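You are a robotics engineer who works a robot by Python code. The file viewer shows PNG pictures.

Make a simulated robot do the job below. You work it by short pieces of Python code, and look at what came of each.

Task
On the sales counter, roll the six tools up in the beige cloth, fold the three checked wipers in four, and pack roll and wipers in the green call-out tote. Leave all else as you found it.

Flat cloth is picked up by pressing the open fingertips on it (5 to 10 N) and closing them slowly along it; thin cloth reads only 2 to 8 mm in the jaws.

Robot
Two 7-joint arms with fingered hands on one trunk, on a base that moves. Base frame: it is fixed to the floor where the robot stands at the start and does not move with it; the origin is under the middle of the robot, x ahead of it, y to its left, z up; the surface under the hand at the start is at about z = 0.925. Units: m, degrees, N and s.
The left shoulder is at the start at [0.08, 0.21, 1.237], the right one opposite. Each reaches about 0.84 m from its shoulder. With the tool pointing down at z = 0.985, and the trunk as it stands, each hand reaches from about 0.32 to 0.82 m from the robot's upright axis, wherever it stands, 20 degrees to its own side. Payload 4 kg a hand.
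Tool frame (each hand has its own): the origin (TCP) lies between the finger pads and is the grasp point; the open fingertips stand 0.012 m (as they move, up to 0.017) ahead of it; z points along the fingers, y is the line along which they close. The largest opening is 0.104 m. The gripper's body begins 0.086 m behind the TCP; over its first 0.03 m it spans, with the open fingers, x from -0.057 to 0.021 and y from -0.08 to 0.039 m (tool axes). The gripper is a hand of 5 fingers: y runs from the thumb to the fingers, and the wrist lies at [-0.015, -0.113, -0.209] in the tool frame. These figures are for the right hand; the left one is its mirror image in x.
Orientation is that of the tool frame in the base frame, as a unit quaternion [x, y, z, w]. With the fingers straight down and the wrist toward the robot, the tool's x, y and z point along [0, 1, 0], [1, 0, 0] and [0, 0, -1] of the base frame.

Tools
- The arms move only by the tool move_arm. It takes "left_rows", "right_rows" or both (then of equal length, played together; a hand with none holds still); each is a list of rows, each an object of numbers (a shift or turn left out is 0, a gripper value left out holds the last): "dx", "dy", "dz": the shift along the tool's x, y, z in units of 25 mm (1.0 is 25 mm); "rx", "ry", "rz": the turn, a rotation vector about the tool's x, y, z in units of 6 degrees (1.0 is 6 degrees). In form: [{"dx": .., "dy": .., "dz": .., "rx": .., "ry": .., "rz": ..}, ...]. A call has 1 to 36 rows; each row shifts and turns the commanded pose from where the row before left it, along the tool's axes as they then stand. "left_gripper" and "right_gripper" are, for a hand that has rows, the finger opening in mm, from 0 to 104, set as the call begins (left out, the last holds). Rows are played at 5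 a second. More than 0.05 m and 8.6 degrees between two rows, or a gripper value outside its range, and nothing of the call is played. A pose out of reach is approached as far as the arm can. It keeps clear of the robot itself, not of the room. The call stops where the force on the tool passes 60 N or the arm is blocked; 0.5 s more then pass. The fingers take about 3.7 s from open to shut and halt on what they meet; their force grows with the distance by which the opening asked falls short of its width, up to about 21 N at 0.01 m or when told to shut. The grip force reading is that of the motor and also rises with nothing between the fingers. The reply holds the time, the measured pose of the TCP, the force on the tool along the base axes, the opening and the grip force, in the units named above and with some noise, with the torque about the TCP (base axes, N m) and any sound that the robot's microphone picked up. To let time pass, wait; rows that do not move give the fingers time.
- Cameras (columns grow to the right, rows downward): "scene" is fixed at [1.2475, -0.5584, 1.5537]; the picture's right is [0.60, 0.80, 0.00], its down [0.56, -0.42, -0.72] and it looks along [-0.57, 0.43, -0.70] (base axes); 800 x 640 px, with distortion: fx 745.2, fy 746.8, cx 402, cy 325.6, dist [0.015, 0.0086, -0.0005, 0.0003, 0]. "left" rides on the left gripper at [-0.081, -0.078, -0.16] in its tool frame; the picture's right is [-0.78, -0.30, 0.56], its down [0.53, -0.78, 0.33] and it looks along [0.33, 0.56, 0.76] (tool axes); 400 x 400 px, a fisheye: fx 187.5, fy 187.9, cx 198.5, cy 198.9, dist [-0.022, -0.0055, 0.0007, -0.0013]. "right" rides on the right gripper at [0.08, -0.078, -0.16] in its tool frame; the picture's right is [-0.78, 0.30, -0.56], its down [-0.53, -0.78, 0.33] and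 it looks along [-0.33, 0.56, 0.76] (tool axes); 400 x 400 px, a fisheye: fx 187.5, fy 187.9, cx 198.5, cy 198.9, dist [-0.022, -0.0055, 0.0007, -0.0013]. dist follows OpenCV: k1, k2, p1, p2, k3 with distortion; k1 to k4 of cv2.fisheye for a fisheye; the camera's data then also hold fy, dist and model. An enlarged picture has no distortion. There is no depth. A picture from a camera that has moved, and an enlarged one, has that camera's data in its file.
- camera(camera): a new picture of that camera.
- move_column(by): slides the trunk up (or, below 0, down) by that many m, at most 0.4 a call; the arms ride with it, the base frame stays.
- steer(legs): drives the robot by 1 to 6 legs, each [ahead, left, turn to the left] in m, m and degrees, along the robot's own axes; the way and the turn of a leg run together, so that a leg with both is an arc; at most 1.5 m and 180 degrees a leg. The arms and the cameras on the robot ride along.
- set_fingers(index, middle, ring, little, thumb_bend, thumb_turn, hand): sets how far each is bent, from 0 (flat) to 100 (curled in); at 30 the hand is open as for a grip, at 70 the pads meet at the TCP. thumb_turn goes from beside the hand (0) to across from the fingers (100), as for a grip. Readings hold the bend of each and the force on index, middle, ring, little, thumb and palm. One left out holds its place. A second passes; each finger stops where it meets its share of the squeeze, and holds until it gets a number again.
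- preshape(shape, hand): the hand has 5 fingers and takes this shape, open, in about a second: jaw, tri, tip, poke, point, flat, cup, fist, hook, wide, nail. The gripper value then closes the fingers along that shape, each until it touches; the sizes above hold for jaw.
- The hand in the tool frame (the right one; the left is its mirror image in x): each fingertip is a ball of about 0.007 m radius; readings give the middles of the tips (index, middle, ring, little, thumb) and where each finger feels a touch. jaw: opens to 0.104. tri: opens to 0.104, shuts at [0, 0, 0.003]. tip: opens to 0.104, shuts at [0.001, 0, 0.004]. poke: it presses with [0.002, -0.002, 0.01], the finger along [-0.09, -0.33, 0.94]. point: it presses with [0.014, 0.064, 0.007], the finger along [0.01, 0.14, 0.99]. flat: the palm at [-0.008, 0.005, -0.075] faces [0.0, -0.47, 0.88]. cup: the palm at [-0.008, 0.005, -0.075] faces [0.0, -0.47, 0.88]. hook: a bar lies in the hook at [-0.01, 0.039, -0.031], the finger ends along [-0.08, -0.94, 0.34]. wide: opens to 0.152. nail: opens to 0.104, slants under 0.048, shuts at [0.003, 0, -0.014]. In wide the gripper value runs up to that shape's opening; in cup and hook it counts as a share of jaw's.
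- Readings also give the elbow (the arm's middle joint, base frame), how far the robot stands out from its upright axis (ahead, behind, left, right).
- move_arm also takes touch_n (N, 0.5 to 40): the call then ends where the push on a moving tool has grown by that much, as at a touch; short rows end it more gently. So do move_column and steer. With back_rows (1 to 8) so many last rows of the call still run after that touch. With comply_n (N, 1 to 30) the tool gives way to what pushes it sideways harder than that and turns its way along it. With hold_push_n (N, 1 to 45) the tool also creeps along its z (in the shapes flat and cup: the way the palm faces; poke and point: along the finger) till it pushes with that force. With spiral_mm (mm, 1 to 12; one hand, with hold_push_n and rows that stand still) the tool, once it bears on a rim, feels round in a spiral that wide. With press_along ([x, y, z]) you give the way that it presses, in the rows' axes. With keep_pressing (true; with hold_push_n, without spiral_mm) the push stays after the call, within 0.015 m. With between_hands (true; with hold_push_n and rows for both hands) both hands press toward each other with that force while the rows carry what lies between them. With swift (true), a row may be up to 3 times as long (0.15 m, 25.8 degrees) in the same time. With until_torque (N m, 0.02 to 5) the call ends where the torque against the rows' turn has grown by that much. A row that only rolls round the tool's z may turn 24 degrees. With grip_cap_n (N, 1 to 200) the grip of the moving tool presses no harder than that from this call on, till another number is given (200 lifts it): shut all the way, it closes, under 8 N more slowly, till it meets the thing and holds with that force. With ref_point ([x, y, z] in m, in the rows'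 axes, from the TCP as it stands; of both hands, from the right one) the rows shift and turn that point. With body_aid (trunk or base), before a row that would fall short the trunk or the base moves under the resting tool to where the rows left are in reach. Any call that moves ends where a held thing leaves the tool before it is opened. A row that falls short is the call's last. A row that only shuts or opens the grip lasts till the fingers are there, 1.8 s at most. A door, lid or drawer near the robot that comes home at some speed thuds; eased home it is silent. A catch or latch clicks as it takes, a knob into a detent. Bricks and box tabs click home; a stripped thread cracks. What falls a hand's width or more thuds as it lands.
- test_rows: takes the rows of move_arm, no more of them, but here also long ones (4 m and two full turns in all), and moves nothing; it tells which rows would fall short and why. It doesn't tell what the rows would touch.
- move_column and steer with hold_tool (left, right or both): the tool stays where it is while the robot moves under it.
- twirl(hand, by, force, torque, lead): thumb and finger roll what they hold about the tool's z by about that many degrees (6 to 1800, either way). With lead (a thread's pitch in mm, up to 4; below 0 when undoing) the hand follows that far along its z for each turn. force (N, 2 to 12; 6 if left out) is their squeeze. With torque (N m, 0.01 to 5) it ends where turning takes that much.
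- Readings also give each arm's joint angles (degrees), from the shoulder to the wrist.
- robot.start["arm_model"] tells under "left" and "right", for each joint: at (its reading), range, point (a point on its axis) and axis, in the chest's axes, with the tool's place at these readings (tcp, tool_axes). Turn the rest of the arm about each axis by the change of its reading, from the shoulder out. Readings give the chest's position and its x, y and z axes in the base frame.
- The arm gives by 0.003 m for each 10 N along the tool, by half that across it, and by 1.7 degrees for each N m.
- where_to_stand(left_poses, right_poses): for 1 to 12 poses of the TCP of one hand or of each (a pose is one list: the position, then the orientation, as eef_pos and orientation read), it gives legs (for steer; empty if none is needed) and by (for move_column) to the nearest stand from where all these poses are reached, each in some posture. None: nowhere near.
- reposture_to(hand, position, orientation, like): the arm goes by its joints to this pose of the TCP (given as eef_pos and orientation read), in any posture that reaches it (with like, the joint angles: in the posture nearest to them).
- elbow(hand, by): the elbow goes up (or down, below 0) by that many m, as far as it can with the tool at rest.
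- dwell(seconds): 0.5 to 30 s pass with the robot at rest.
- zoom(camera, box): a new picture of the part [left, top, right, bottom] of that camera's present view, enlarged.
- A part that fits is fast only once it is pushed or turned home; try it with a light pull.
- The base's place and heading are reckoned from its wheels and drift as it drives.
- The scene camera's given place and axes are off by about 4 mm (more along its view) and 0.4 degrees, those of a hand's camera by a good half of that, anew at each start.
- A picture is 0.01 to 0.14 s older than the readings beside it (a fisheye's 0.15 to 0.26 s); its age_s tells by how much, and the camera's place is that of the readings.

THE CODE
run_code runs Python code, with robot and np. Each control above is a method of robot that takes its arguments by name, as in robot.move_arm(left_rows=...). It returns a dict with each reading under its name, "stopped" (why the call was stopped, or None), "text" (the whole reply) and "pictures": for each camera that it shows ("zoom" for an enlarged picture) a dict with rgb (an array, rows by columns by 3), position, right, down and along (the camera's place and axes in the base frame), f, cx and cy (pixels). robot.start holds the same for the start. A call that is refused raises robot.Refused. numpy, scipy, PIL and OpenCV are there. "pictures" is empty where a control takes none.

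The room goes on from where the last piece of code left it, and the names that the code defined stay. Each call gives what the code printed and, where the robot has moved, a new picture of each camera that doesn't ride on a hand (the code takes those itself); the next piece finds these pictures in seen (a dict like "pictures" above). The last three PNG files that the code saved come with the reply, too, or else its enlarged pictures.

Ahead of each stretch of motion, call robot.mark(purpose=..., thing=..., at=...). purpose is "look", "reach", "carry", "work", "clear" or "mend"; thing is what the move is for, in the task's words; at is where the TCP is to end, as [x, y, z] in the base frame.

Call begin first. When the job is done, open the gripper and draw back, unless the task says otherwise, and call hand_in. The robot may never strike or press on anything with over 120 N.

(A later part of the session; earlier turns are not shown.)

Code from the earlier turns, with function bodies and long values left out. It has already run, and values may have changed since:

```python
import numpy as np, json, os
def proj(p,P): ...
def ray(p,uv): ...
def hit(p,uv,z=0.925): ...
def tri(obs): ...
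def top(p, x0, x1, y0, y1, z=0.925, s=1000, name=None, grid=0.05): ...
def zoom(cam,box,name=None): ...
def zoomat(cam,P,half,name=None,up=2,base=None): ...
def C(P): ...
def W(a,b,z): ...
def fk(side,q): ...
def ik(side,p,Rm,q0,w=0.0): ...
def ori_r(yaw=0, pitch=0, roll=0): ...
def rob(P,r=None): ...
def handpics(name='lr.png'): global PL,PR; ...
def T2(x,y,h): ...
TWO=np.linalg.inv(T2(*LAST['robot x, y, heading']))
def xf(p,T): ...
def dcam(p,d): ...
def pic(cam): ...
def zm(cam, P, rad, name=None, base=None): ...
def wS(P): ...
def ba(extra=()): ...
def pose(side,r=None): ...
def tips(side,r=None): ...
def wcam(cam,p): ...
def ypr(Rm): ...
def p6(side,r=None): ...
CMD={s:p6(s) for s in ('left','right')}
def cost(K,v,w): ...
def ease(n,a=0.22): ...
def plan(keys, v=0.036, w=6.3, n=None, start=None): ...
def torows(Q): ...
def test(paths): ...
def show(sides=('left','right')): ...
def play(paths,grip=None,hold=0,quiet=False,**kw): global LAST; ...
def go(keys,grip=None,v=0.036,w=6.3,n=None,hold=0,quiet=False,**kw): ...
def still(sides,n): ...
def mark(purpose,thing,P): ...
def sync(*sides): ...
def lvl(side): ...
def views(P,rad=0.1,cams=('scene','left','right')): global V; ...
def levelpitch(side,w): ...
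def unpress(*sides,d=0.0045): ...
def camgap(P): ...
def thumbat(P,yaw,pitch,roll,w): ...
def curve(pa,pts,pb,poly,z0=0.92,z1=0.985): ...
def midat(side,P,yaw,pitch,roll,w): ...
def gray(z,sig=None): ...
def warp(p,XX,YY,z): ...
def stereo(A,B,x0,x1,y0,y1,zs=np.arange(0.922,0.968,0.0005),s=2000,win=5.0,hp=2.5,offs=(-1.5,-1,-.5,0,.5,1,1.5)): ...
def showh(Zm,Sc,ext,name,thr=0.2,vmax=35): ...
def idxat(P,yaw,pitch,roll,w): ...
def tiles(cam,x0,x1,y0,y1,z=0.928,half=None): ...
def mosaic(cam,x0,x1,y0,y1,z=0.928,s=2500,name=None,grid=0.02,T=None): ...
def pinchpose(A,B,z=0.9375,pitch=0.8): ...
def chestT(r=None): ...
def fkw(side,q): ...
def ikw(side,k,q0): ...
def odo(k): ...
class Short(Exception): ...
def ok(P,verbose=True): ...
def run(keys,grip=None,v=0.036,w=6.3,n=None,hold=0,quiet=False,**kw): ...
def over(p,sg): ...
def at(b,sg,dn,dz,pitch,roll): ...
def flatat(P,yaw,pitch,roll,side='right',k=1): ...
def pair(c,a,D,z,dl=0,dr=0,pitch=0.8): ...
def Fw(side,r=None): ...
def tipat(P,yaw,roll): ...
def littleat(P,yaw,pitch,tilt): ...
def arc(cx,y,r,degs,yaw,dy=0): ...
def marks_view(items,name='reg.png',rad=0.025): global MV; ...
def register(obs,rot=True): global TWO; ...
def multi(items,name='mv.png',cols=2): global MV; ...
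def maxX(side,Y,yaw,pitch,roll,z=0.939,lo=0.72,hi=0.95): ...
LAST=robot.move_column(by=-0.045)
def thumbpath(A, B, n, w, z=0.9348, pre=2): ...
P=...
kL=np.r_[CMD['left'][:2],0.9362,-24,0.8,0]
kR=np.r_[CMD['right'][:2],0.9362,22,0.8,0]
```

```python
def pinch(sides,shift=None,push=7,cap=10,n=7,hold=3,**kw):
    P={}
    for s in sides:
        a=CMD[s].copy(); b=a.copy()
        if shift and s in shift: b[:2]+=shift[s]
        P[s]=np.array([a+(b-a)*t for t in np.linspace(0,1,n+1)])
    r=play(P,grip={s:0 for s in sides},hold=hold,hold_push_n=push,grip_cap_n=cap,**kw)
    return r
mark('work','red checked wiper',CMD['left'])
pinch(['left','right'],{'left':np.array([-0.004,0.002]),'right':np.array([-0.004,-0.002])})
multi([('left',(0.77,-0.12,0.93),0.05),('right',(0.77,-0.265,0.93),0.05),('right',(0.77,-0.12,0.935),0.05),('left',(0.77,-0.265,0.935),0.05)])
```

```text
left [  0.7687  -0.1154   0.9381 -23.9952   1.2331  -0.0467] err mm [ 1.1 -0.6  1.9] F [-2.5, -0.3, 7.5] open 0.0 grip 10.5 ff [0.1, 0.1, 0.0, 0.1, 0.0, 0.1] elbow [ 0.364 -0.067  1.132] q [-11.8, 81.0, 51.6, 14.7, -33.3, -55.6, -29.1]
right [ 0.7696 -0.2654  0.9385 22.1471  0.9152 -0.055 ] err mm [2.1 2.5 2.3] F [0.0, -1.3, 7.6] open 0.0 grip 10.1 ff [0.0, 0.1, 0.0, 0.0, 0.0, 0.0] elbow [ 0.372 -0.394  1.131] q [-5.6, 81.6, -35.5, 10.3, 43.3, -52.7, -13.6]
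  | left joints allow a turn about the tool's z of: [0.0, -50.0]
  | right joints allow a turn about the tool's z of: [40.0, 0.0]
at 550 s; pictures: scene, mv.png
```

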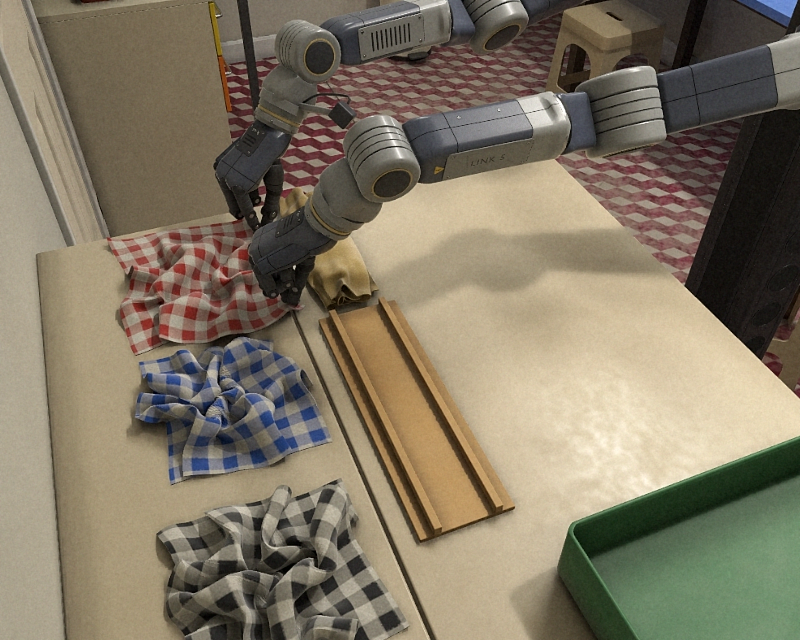

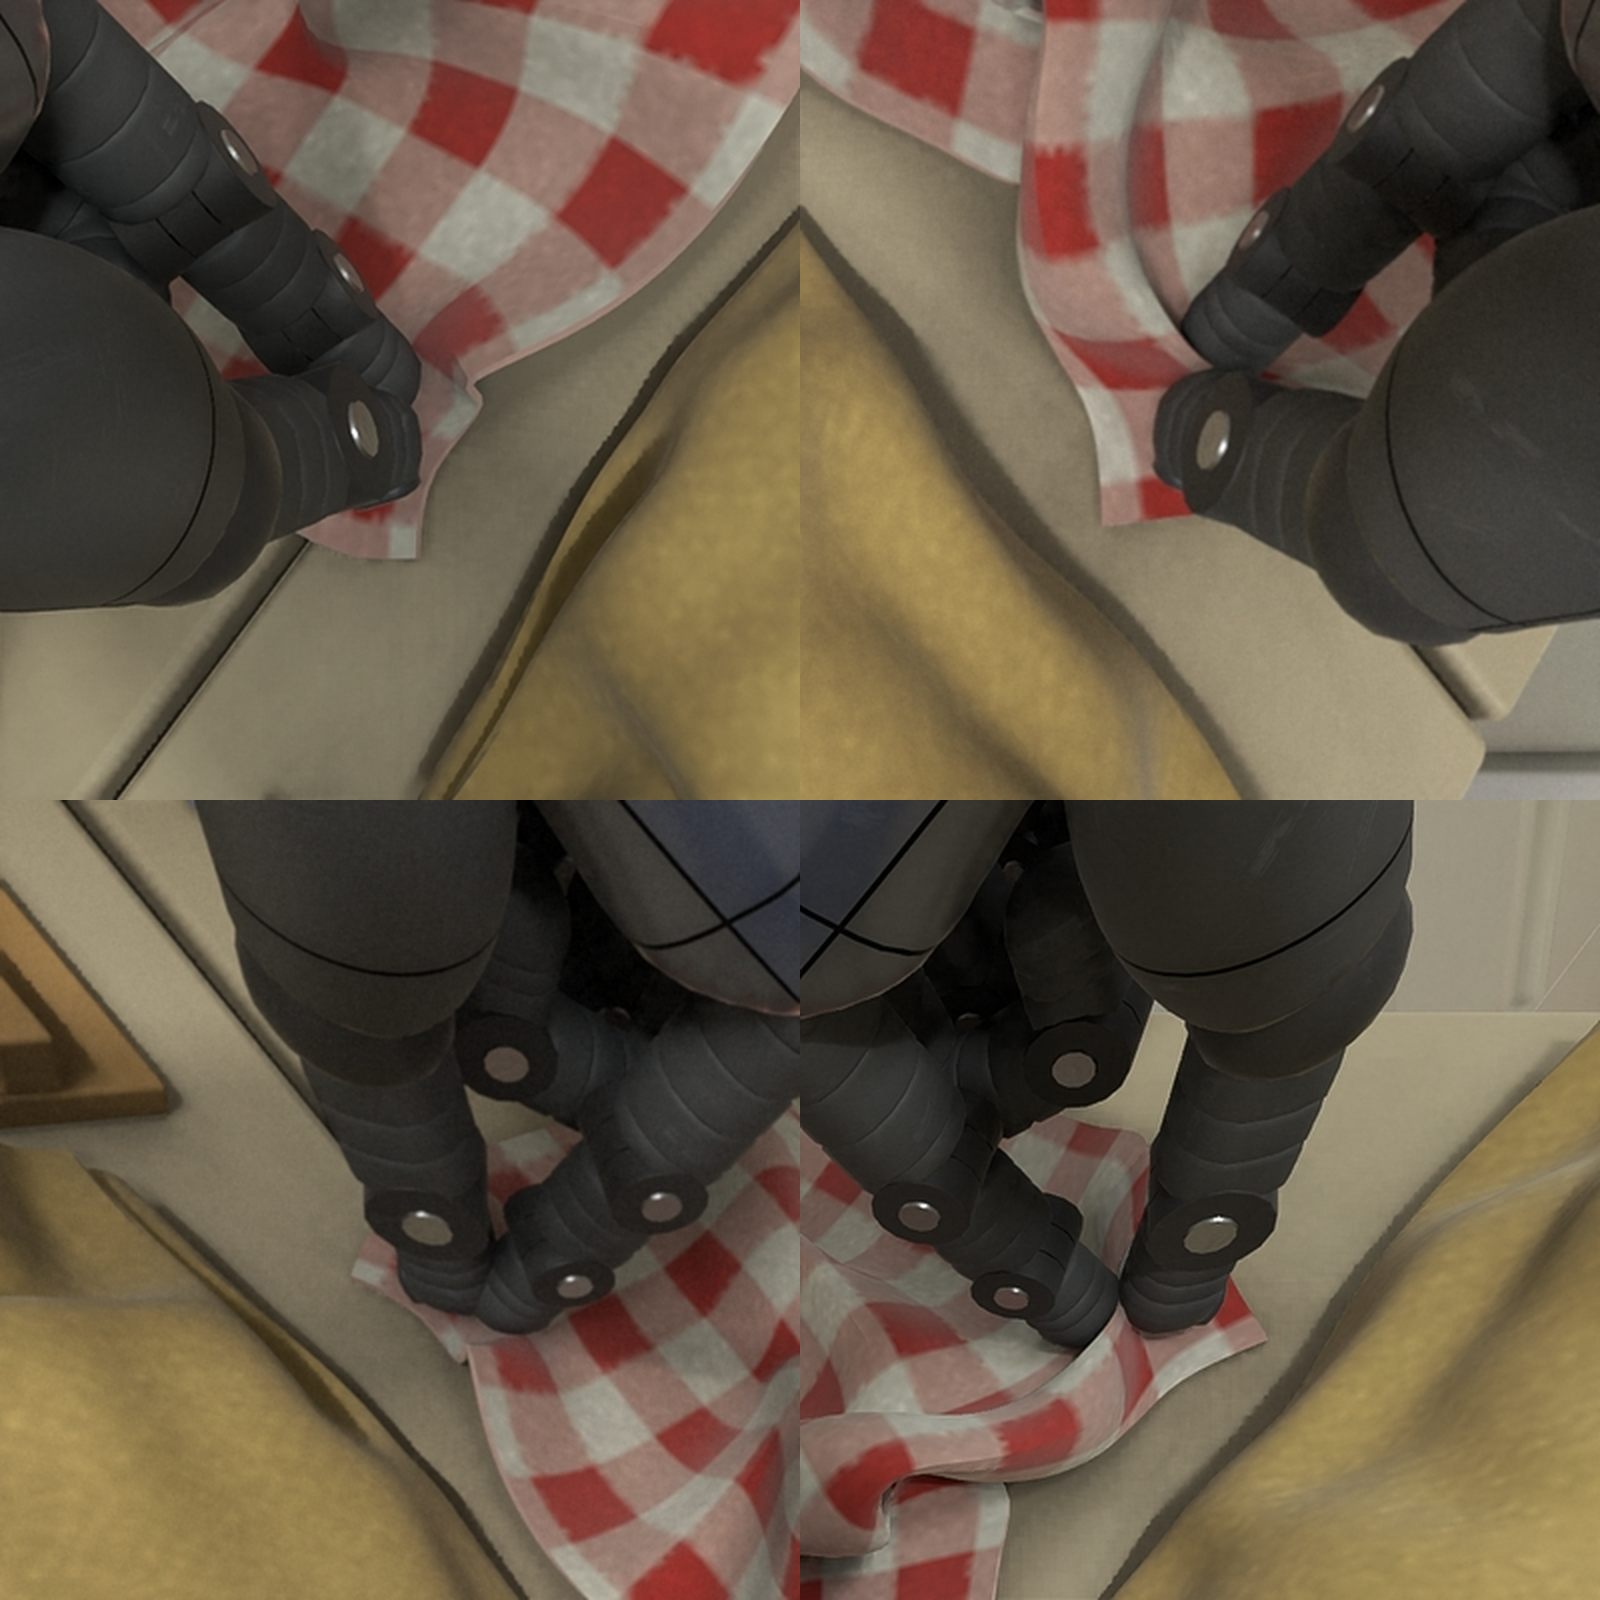

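```python
unpress('left','right',d=0.002)
kL=np.array([0.762,-0.108,0.985,-26,8,0]); kR=np.array([0.762,-0.275,0.985,26,8,0])
mark('carry','red checked wiper',kL)
run({'left':[kL],'right':[kR]},v=0.02)
multi([('left',(0.77,-0.12,0.97),0.07),('right',(0.77,-0.265,0.97),0.07),('right',(0.77,-0.12,0.97),0.07),('left',(0.77,-0.265,0.97),0.07)])
```

```text
left [  0.7612  -0.108    0.9825 -25.9421   7.7573   0.2216] err mm [-0.8  0.  -2.5] F [-1.4, 1.2, -2.9] open 0.0 grip 3.4 ff [0.1, 0.0, 0.0, 0.0, 0.0, 0.1] elbow [ 0.349 -0.1    1.117] q [-18.7, 77.9, 54.5, 35.8, -26.2, -63.1, -40.5]
right [ 0.7606 -0.277   0.9827 25.8226  7.76    0.4359] err mm [-1.4 -2.  -2.3] F [-1.6, -0.3, -0.9] open 0.0 grip 10.3 ff [0.1, 0.0, 0.0, 0.0, 0.0, 0.1] elbow [ 0.361 -0.44   1.094] q [3.6, 74.3, -34.6, 34.4, 43.0, -58.8, -11.9]
  | left joints allow a turn about the tool's z of: [20.0, -70.0]
  | right joints allow a turn about the tool's z of: [70.0, -20.0]
at 551 s; pictures: scene, mv.png
```

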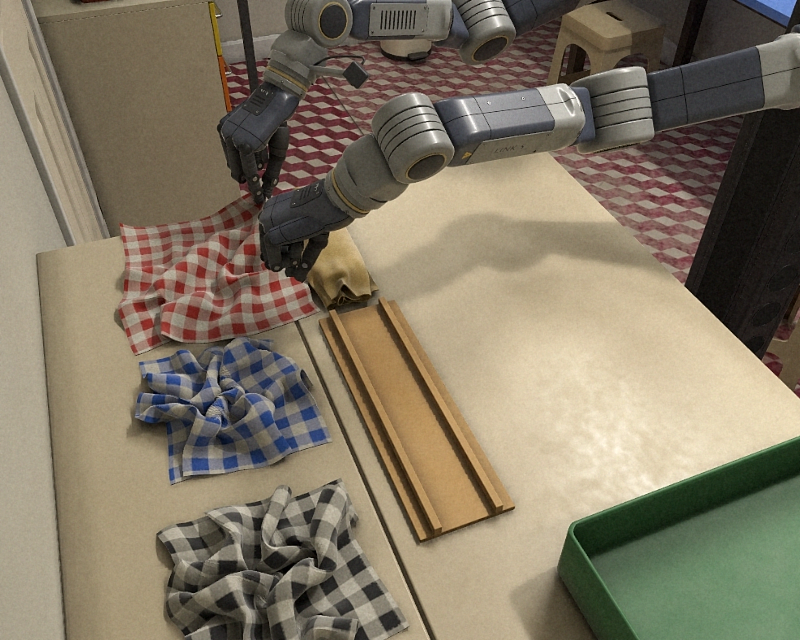

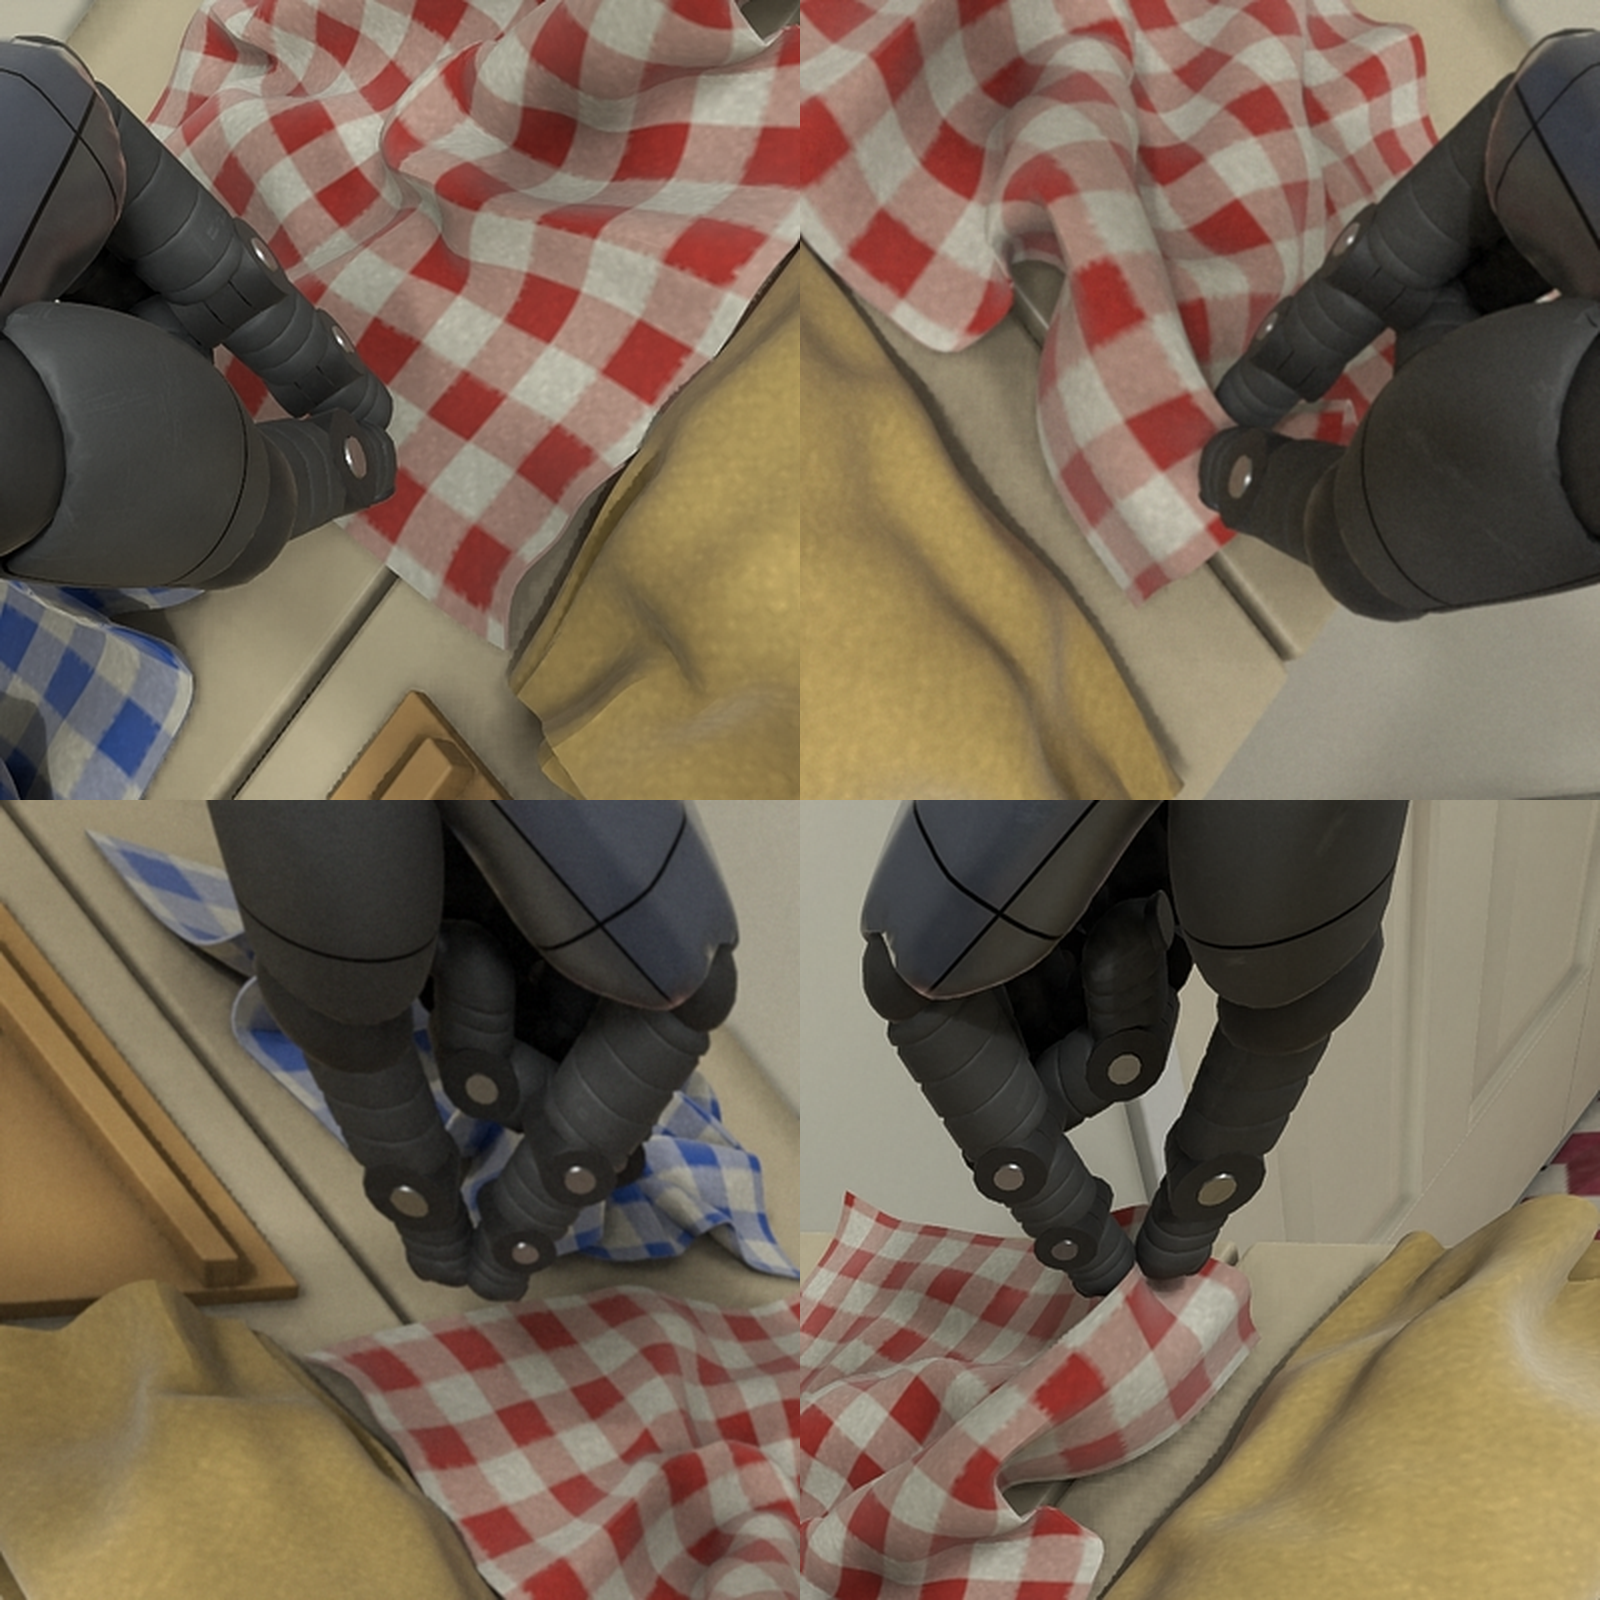

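```python
print(hit(MV[0],(505,648),0.927), hit(MV[2],(305,553),0.927), tri([(MV[0],(505,648)),(MV[2],(305,553))]))
print([hit(MV[0],uv,0.927) for uv in ((335,522),(400,578),(560,510),(640,440),(720,350))])
print([(yaw,p_,maxX('left',-0.112,yaw,p_,0,0.936)) for yaw in (-5,-10,-15,-20) for p_ in (-0.7,)])
print(LAST['left_fingertips'][0],LAST['left_fingertips'][4],LAST['right_fingertips'][0],LAST['right_fingertips'][4])
m=mosaic('left',0.72,0.86,-0.20,-0.06,z=0.927,s=6000,name='a.png',grid=0.01)
```

```text
[ 0.7367 -0.0888  0.927 ] [ 0.7375 -0.0862  0.927 ] (array([ 0.735 , -0.0898,  0.9313]), [0.00038409584391316406, 0.0003840958439132282])
[array([ 0.7898, -0.0794,  0.927 ]), array([ 0.7661, -0.0822,  0.927 ]), array([ 0.7454, -0.1174,  0.927 ]), array([ 0.7407, -0.1391,  0.927 ]), array([ 0.7387, -0.1635,  0.927 ])]
[(-5, -0.7, 0.781), (-10, -0.7, 0.781), (-15, -0.7, 0.777), (-20, -0.7, 0.774)]
[-0.0021, 0.0028, 0.0037] [0.0019, -0.0068, 0.0042] [0.0026, 0.0039, 0.0042] [-0.0016, -0.0101, 0.003]
at 554 s; pictures: scene, a.png
```

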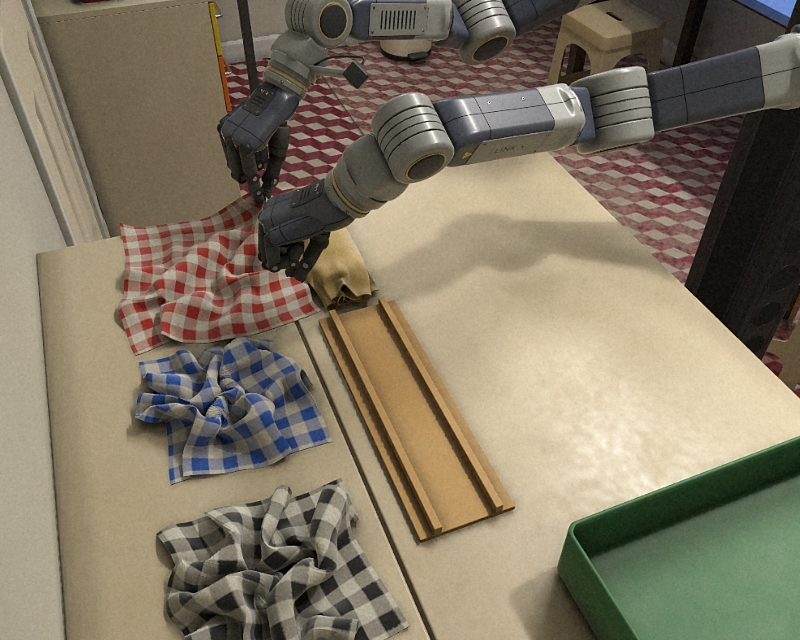

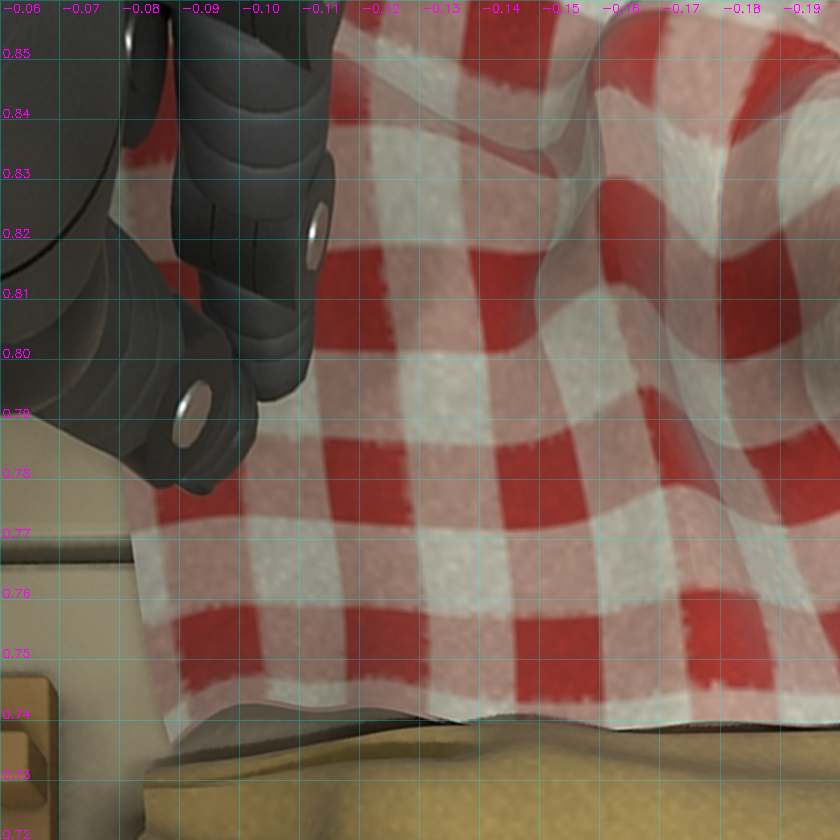

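```python
k=np.array([0.7745,-0.105,0.9362,-12,-0.5,0])
mark('mend','red checked wiper',k)
P=plan({'left':[k+[0,0,0.018,0,2,0],k+[0,0,0.004,0,0,0]]},n=9); assert ok(P)
play(P,grip={'left':42},quiet=True)
print(tips('left')[[0,4]],Fw('left'),LAST['left_opening'])
play(still(['left'],4),hold_push_n=9)
print(tips('left')[[0,4]])
multi([('left',(0.772,-0.105,0.93),0.05),('right',(0.772,-0.105,0.935),0.05)])
```

```text
[[ 0.8021 -0.1105  0.9343]
 [ 0.7461 -0.0987  0.9353]] [-1.5  0.2  3.9] 0.0433
left [  0.7752  -0.1051   0.9378 -11.9173  -0.2497   0.0575] err mm [ 0.7 -0.1 -2.4] F [1.0, 0.9, 8.1] open 0.0431 grip 0.1 ff [0.1, 0.0, 0.1, 0.0, 0.0, 0.0] elbow [ 0.364 -0.067  1.134] q [-12.2, 81.5, 47.4, 13.2, -40.0, -54.1, -11.5]
  | left joints allow a turn about the tool's z of: [10.0, -30.0]
[[ 0.8027 -0.1109  0.934 ]
 [ 0.7468 -0.0991  0.9346]]
at 557 s; pictures: scene, mv.png
```

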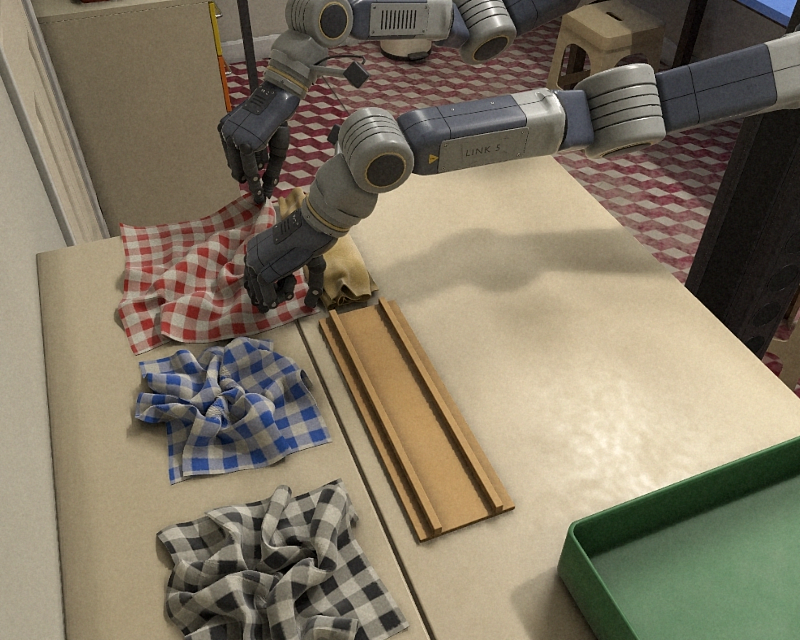

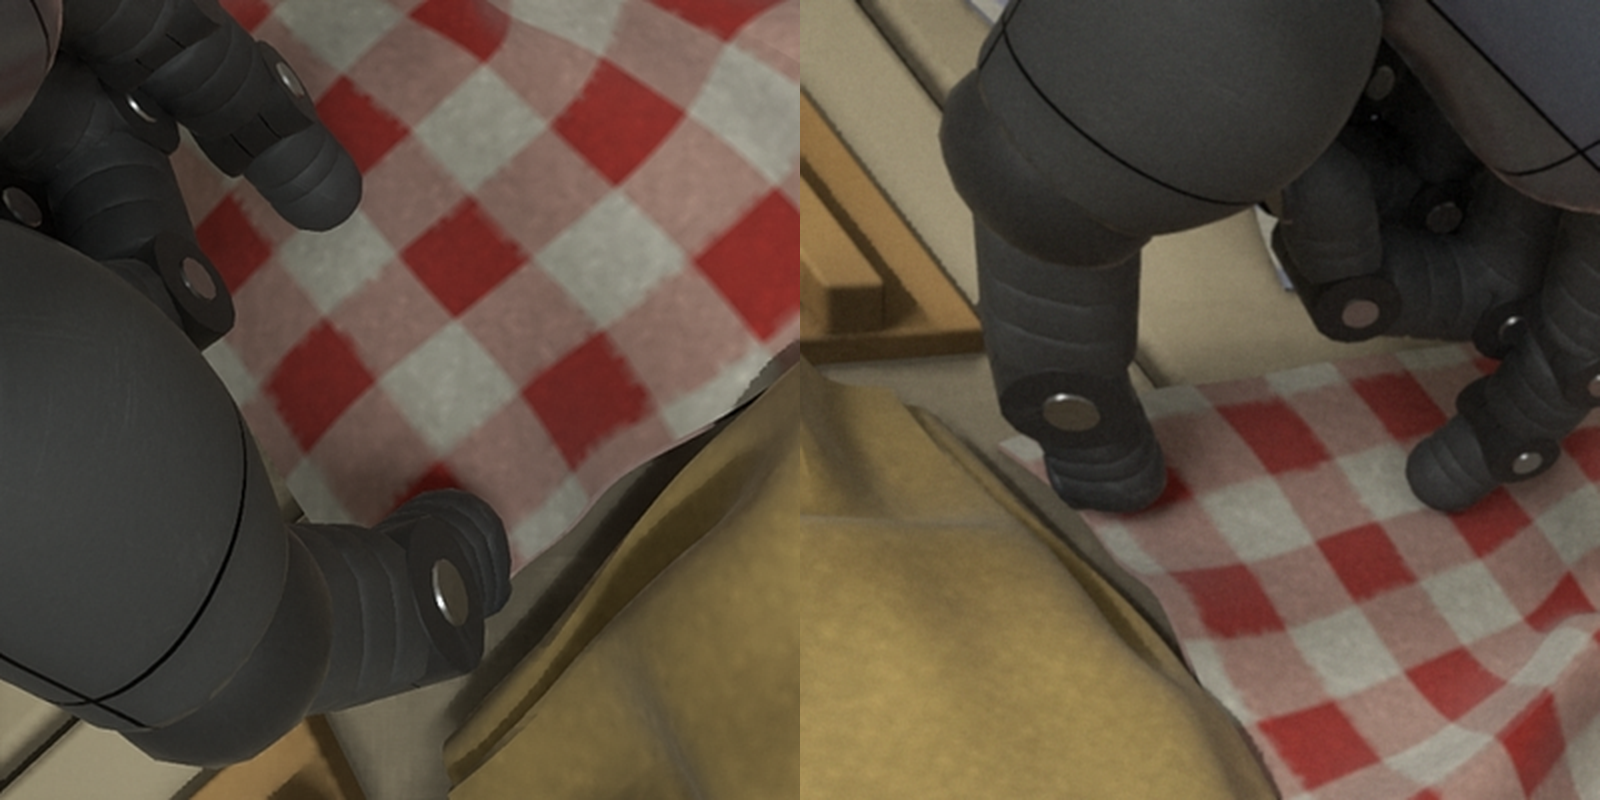

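```python
for nm,a,b in (('22 far',(468,195),(615,580)),('22 near',(460,315),(520,537)),('22 xy',(400,260),(578,522)),('12 far',(600,335),(485,630)),('12 l',(522,388),(450,568)),('21 far',(332,318),(528,460)),('index',(318,187),(645,472)),('33',(605,58),(757,678))):
    X,e=tri([(MV[0],a),(MV[1],b)]); print(nm,np.round(X,4),np.round(e[0]*1000,2))
```

```text
22 far [ 0.7845 -0.1281  0.9299] 0.1
22 near [ 0.7694 -0.1192  0.9351] 0.72
22 xy [ 0.7855 -0.1146  0.9293] 0.8
12 far [ 0.7568 -0.1313  0.9293] 0.45
12 l [ 0.7582 -0.119   0.9301] 0.53
21 far [ 0.7837 -0.1022  0.932 ] 0.12
index [ 0.7977 -0.1134  0.9387] 0.75
33 [ 0.787  -0.1569  0.9358] 4.74
at 557 s; pictures: none, as the robot has not moved
```

```python
print(LAST['text'])
R_=ori_r(*CMD['left'][3:]); print(R_.T@TWO[:3,:3]@np.array(LAST['left_moment']), R_.T@Fw('left'))
```

```text
time_s: 557.0
left_eef_pos: [0.6435, -0.2517, 0.9378]
left_orientation: [0.972, -0.235, 0.001, -0.002]
left_contact_force: [1.0, 0.9, 8.1]
left_mean force: [0.8, 1.15, 6.67]
left_moment: [0.01, 0.1, 0.06]
left_opening: 0.0431
left_gripper_force: 0.1
left_shape: tip
left_bend: [54.0, 93.0, 95.0, 96.0, 52.0, 100.0]
left_finger forces: [0.1, 0.0, 0.1, 0.0, 0.0, 0.0]
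left_fingertips: [[0.0, 0.0281, 0.0037], [0.0091, -0.0042, -0.0481], [0.0251, -0.0069, -0.0562], [0.0359, -0.0072, -0.0616], [0.0, -0.0291, 0.0033]]
left_joint angles: [-12.2, 81.5, 47.4, 13.2, -40.0, -54.1, -11.5]
left_elbow: [0.788, 0.135, 1.134]
right_eef_pos: [0.4824, -0.192, 0.9829]
right_orientation: [0.993, 0.093, 0.01, 0.067]
right_contact_force: [-0.4, -0.2, 0.2]
right_mean force: [-0.44, -0.03, 0.17]
right_moment: [0.13, -0.03, -0.04]
right_opening: 0.0
right_gripper_force: 10.2
right_shape: tip
right_bend: [70.0, 100.0, 100.0, 100.0, 69.0, 100.0]
right_finger forces: [0.1, 0.0, 0.0, 0.0, 0.0, 0.1]
right_fingertips: [[0.0026, 0.0039, 0.0042], [-0.0086, -0.0015, -0.0587], [-0.0248, -0.0042, -0.065], [-0.0367, -0.0057, -0.0692], [-0.0016, -0.0101, 0.003]]
right_joint angles: [3.5, 74.3, -34.6, 34.2, 43.0, -58.7, -12.0]
right_elbow: [0.429, 0.236, 1.094]
left joints allow a turn about the tool's z of: [10.0, -30.0]
trunk travel left (down, up): [-0.566, 0.274]
robot x, y, heading: [0.7553, 0.5222, -105.2]
stands out: [0.83, 0.27, 0.29, 0.31]
chest position: [0.7546, 0.5186, 1.1913]
chest axes: [[-0.2656, -0.9641, -0.0032], [0.9641, -0.2656, 0.0003], [-0.0011, -0.003, 1.0]]
[-0.0369 -0.094  -0.0592] [ 0.456  -1.2921 -8.089 ]
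at 557 s; pictures: none, as the robot has not moved
```

```python
unpress('left',d=0.002)
CMD['left'][3:]=[-12,-0.7,0]
pinch(['left'],{'left':np.array([-0.002,0.0])},push=9,n=8,hold=3)
multi([('left',(0.772,-0.105,0.93),0.05),('right',(0.772,-0.105,0.935),0.05)])
```

```text
left [  0.7738  -0.105    0.9382 -11.9169  -0.4994   0.1151] err mm [0.5 0.1 2.4] F [1.3, 1.7, 8.1] open 0.0 grip 9.9 ff [0.0, 0.0, 0.0, 0.1, 0.0, 0.1] elbow [ 0.363 -0.069  1.133] q [-12.4, 81.4, 47.3, 13.7, -39.9, -54.6, -11.6]
  | left joints allow a turn about the tool's z of: [10.0, -30.0]
at 562 s; pictures: scene, mv.png
```

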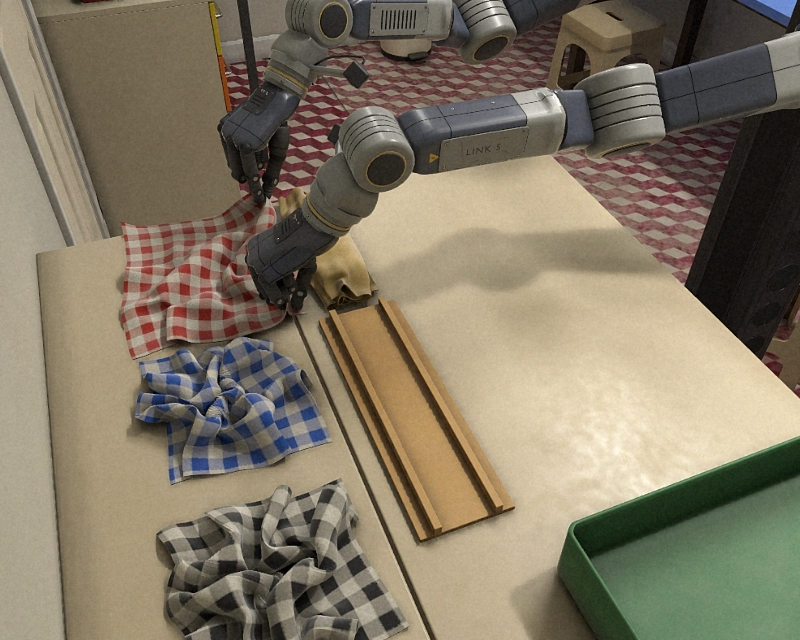

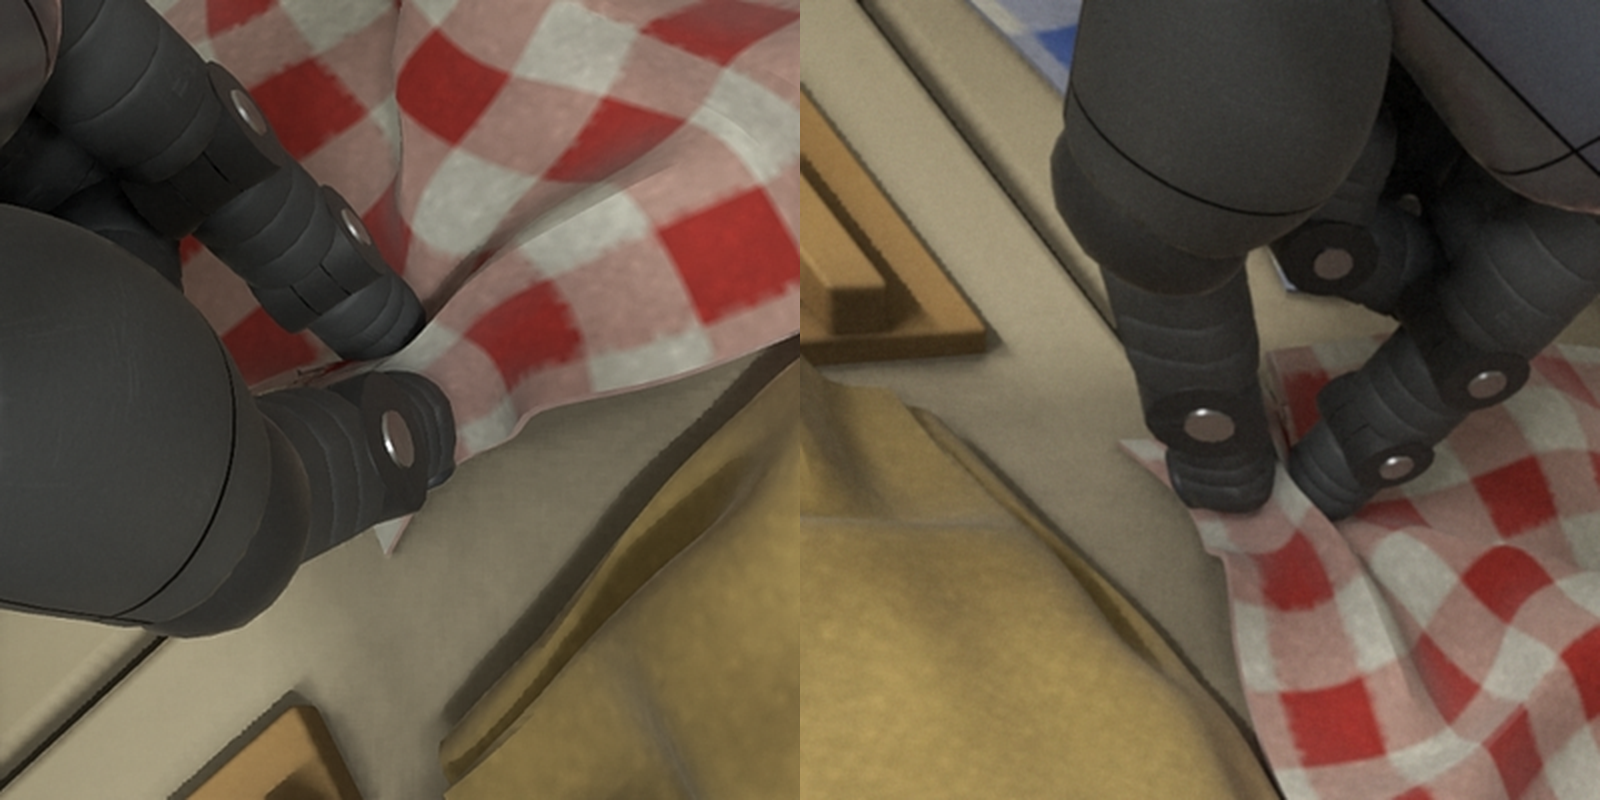

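```python
unpress('left',d=0.002)
kL=[np.array([0.772,-0.102,0.98,-14,4,0]),np.array([0.77,-0.092,1.07,-18,12,0])]
kR=[np.array([0.763,-0.276,1.0,27,9,0]),np.array([0.77,-0.283,1.07,30,12,0])]
mark('carry','red checked wiper',kL[-1])
run({'left':kL,'right':kR},v=0.025)
multi([('left',(0.79,-0.2,1.01),0.14),('right',(0.79,-0.17,1.01),0.14),('scene',(0.82,-0.19,0.99),0.16),('right',(0.77,-0.1,1.06),0.06)])
```

```text
left [  0.7681  -0.092    1.0672 -17.9074  11.5498  -0.1552] err mm [-1.9 -0.  -2.8] F [-0.4, 1.6, -0.3] open 0.0 grip 10.3 ff [0.1, 0.0, 0.0, 0.0, 0.1, 0.0] elbow [ 0.352 -0.107  1.145] q [-20.0, 83.5, 51.5, 41.1, -30.3, -66.5, -31.8]
right [ 0.7693 -0.2851  1.0673 29.9223 11.8394  0.2152] err mm [-0.7 -2.1 -2.7] F [-1.0, -0.2, -0.8] open 0.0 grip 9.6 ff [0.1, 0.0, 0.0, 0.1, 0.0, 0.0] elbow [ 0.371 -0.444  1.133] q [4.5, 82.1, -30.5, 32.6, 47.3, -63.3, -18.6]
  | left joints allow a turn about the tool's z of: [30.0, -70.0]
  | right joints allow a turn about the tool's z of: [80.0, -20.0]
at 564 s; pictures: scene, mv.png
```

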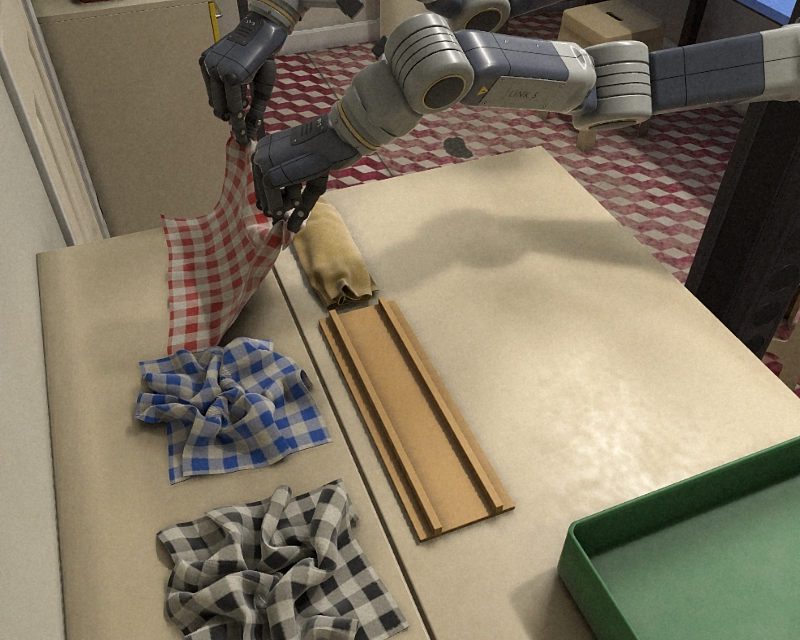

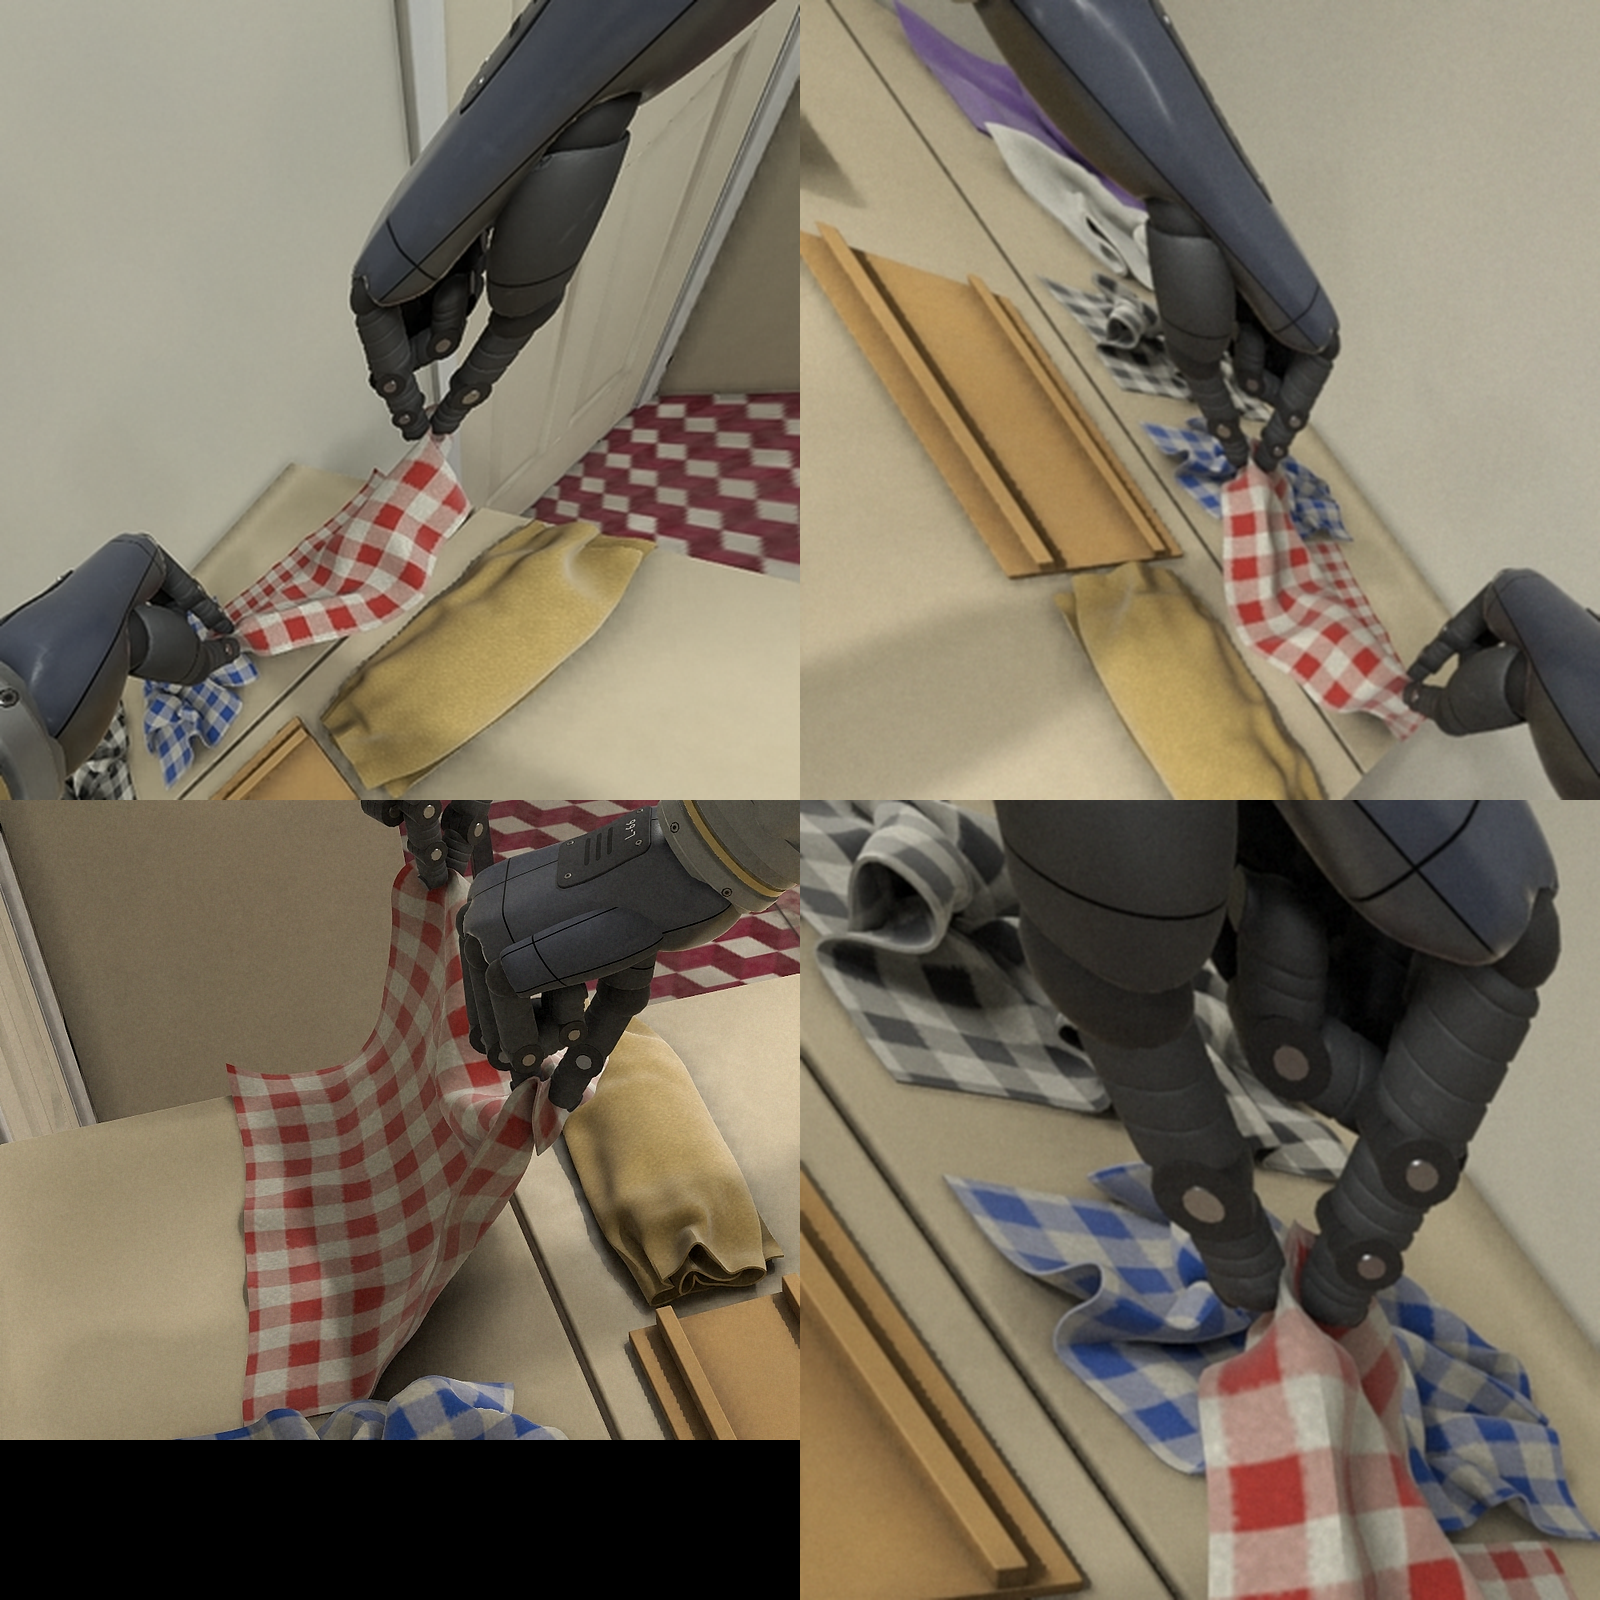

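```python
A=hit(MV[2],(243,625),0.927); B=hit(MV[2],(228,265),0.927); print(A,B,np.linalg.norm(A-B))
Yc=-0.175
def two(X,z,pitch,W=0.228,Yc=Yc,yl=-20,yr=36): return np.array([X,Yc+W/2,z,yl,pitch,0]),np.array([X,Yc-W/2,z,yr,pitch,0])
K=[two(0.76,1.19,24,0.215,-0.185),two(0.71,1.255,28,0.226,-0.18),two(0.61,1.225,22)]
P=plan({'left':[k[0] for k in K],'right':[k[1] for k in K]}); print(ok(P),len(P['left']))
K2=K+[two(0.54,1.13,15),two(0.45,1.02,8),two(0.385,0.965,3),two(0.35,0.94,0)]
P=plan({'left':[k[0] for k in K2],'right':[k[1] for k in K2]}); print(ok(P),len(P['left']))
```

```text
[ 0.9246 -0.076   0.927 ] [ 0.8903 -0.36    0.927 ] 0.2860967958850367
True 12
True 25
at 567 s; pictures: scene
```

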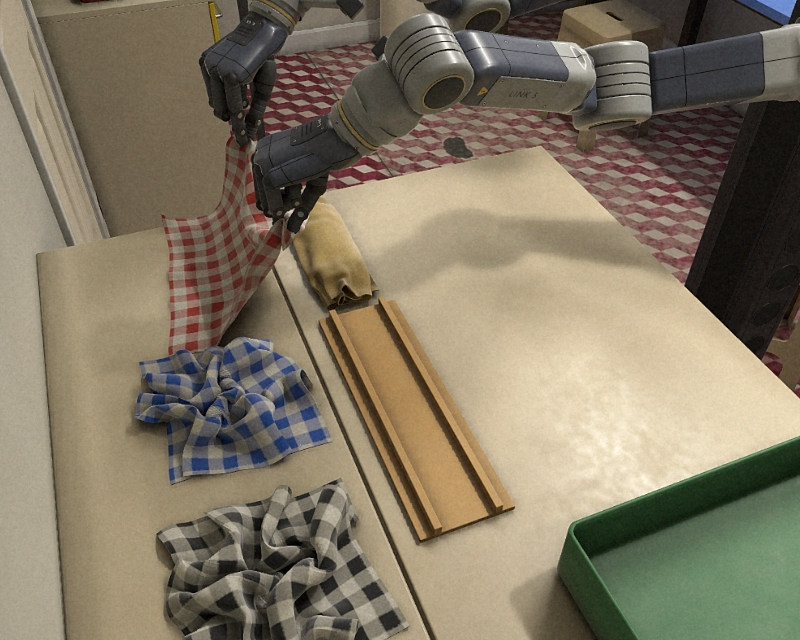

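```python
K=[two(0.765,1.19,24,0.215,-0.185),two(0.715,1.262,28,0.226,-0.18),two(0.615,1.235,22)]
mark('carry','red checked wiper',K[-1][0])
run({'left':[k[0] for k in K],'right':[k[1] for k in K]},v=0.025)
multi([('left',(0.615,-0.2,1.11),0.2),('right',(0.615,-0.15,1.11),0.2),('scene',(0.615,-0.175,1.08),0.19)])
```

```text
left [  0.6147  -0.0615   1.2328 -20.4522  21.5124   0.1501] err mm [-0.3 -0.5 -2.2] F [-1.2, 0.8, 1.5] open 0.0 grip 9.3 ff [0.0, 0.0, 0.1, 0.1, 0.0, 0.0] elbow [ 0.325 -0.164  1.178] q [-32.4, 90.4, 46.0, 85.2, -30.7, -99.4, -44.1]
right [ 0.6153 -0.2905  1.2335 35.7454 21.7328  0.2964] err mm [ 0.3 -1.5 -1.5] F [0.4, -0.6, 1.0] open 0.0 grip 9.6 ff [0.1, 0.1, 0.1, 0.0, 0.0, 0.0] elbow [ 0.356 -0.509  1.129] q [17.8, 81.6, -25.9, 78.3, 54.5, -88.4, -0.6]
  | left joints allow a turn about the tool's z of: [60.0, -120.0]
  | right joints allow a turn about the tool's z of: [100.0, -80.0]
at 572 s; pictures: scene, mv.png
```

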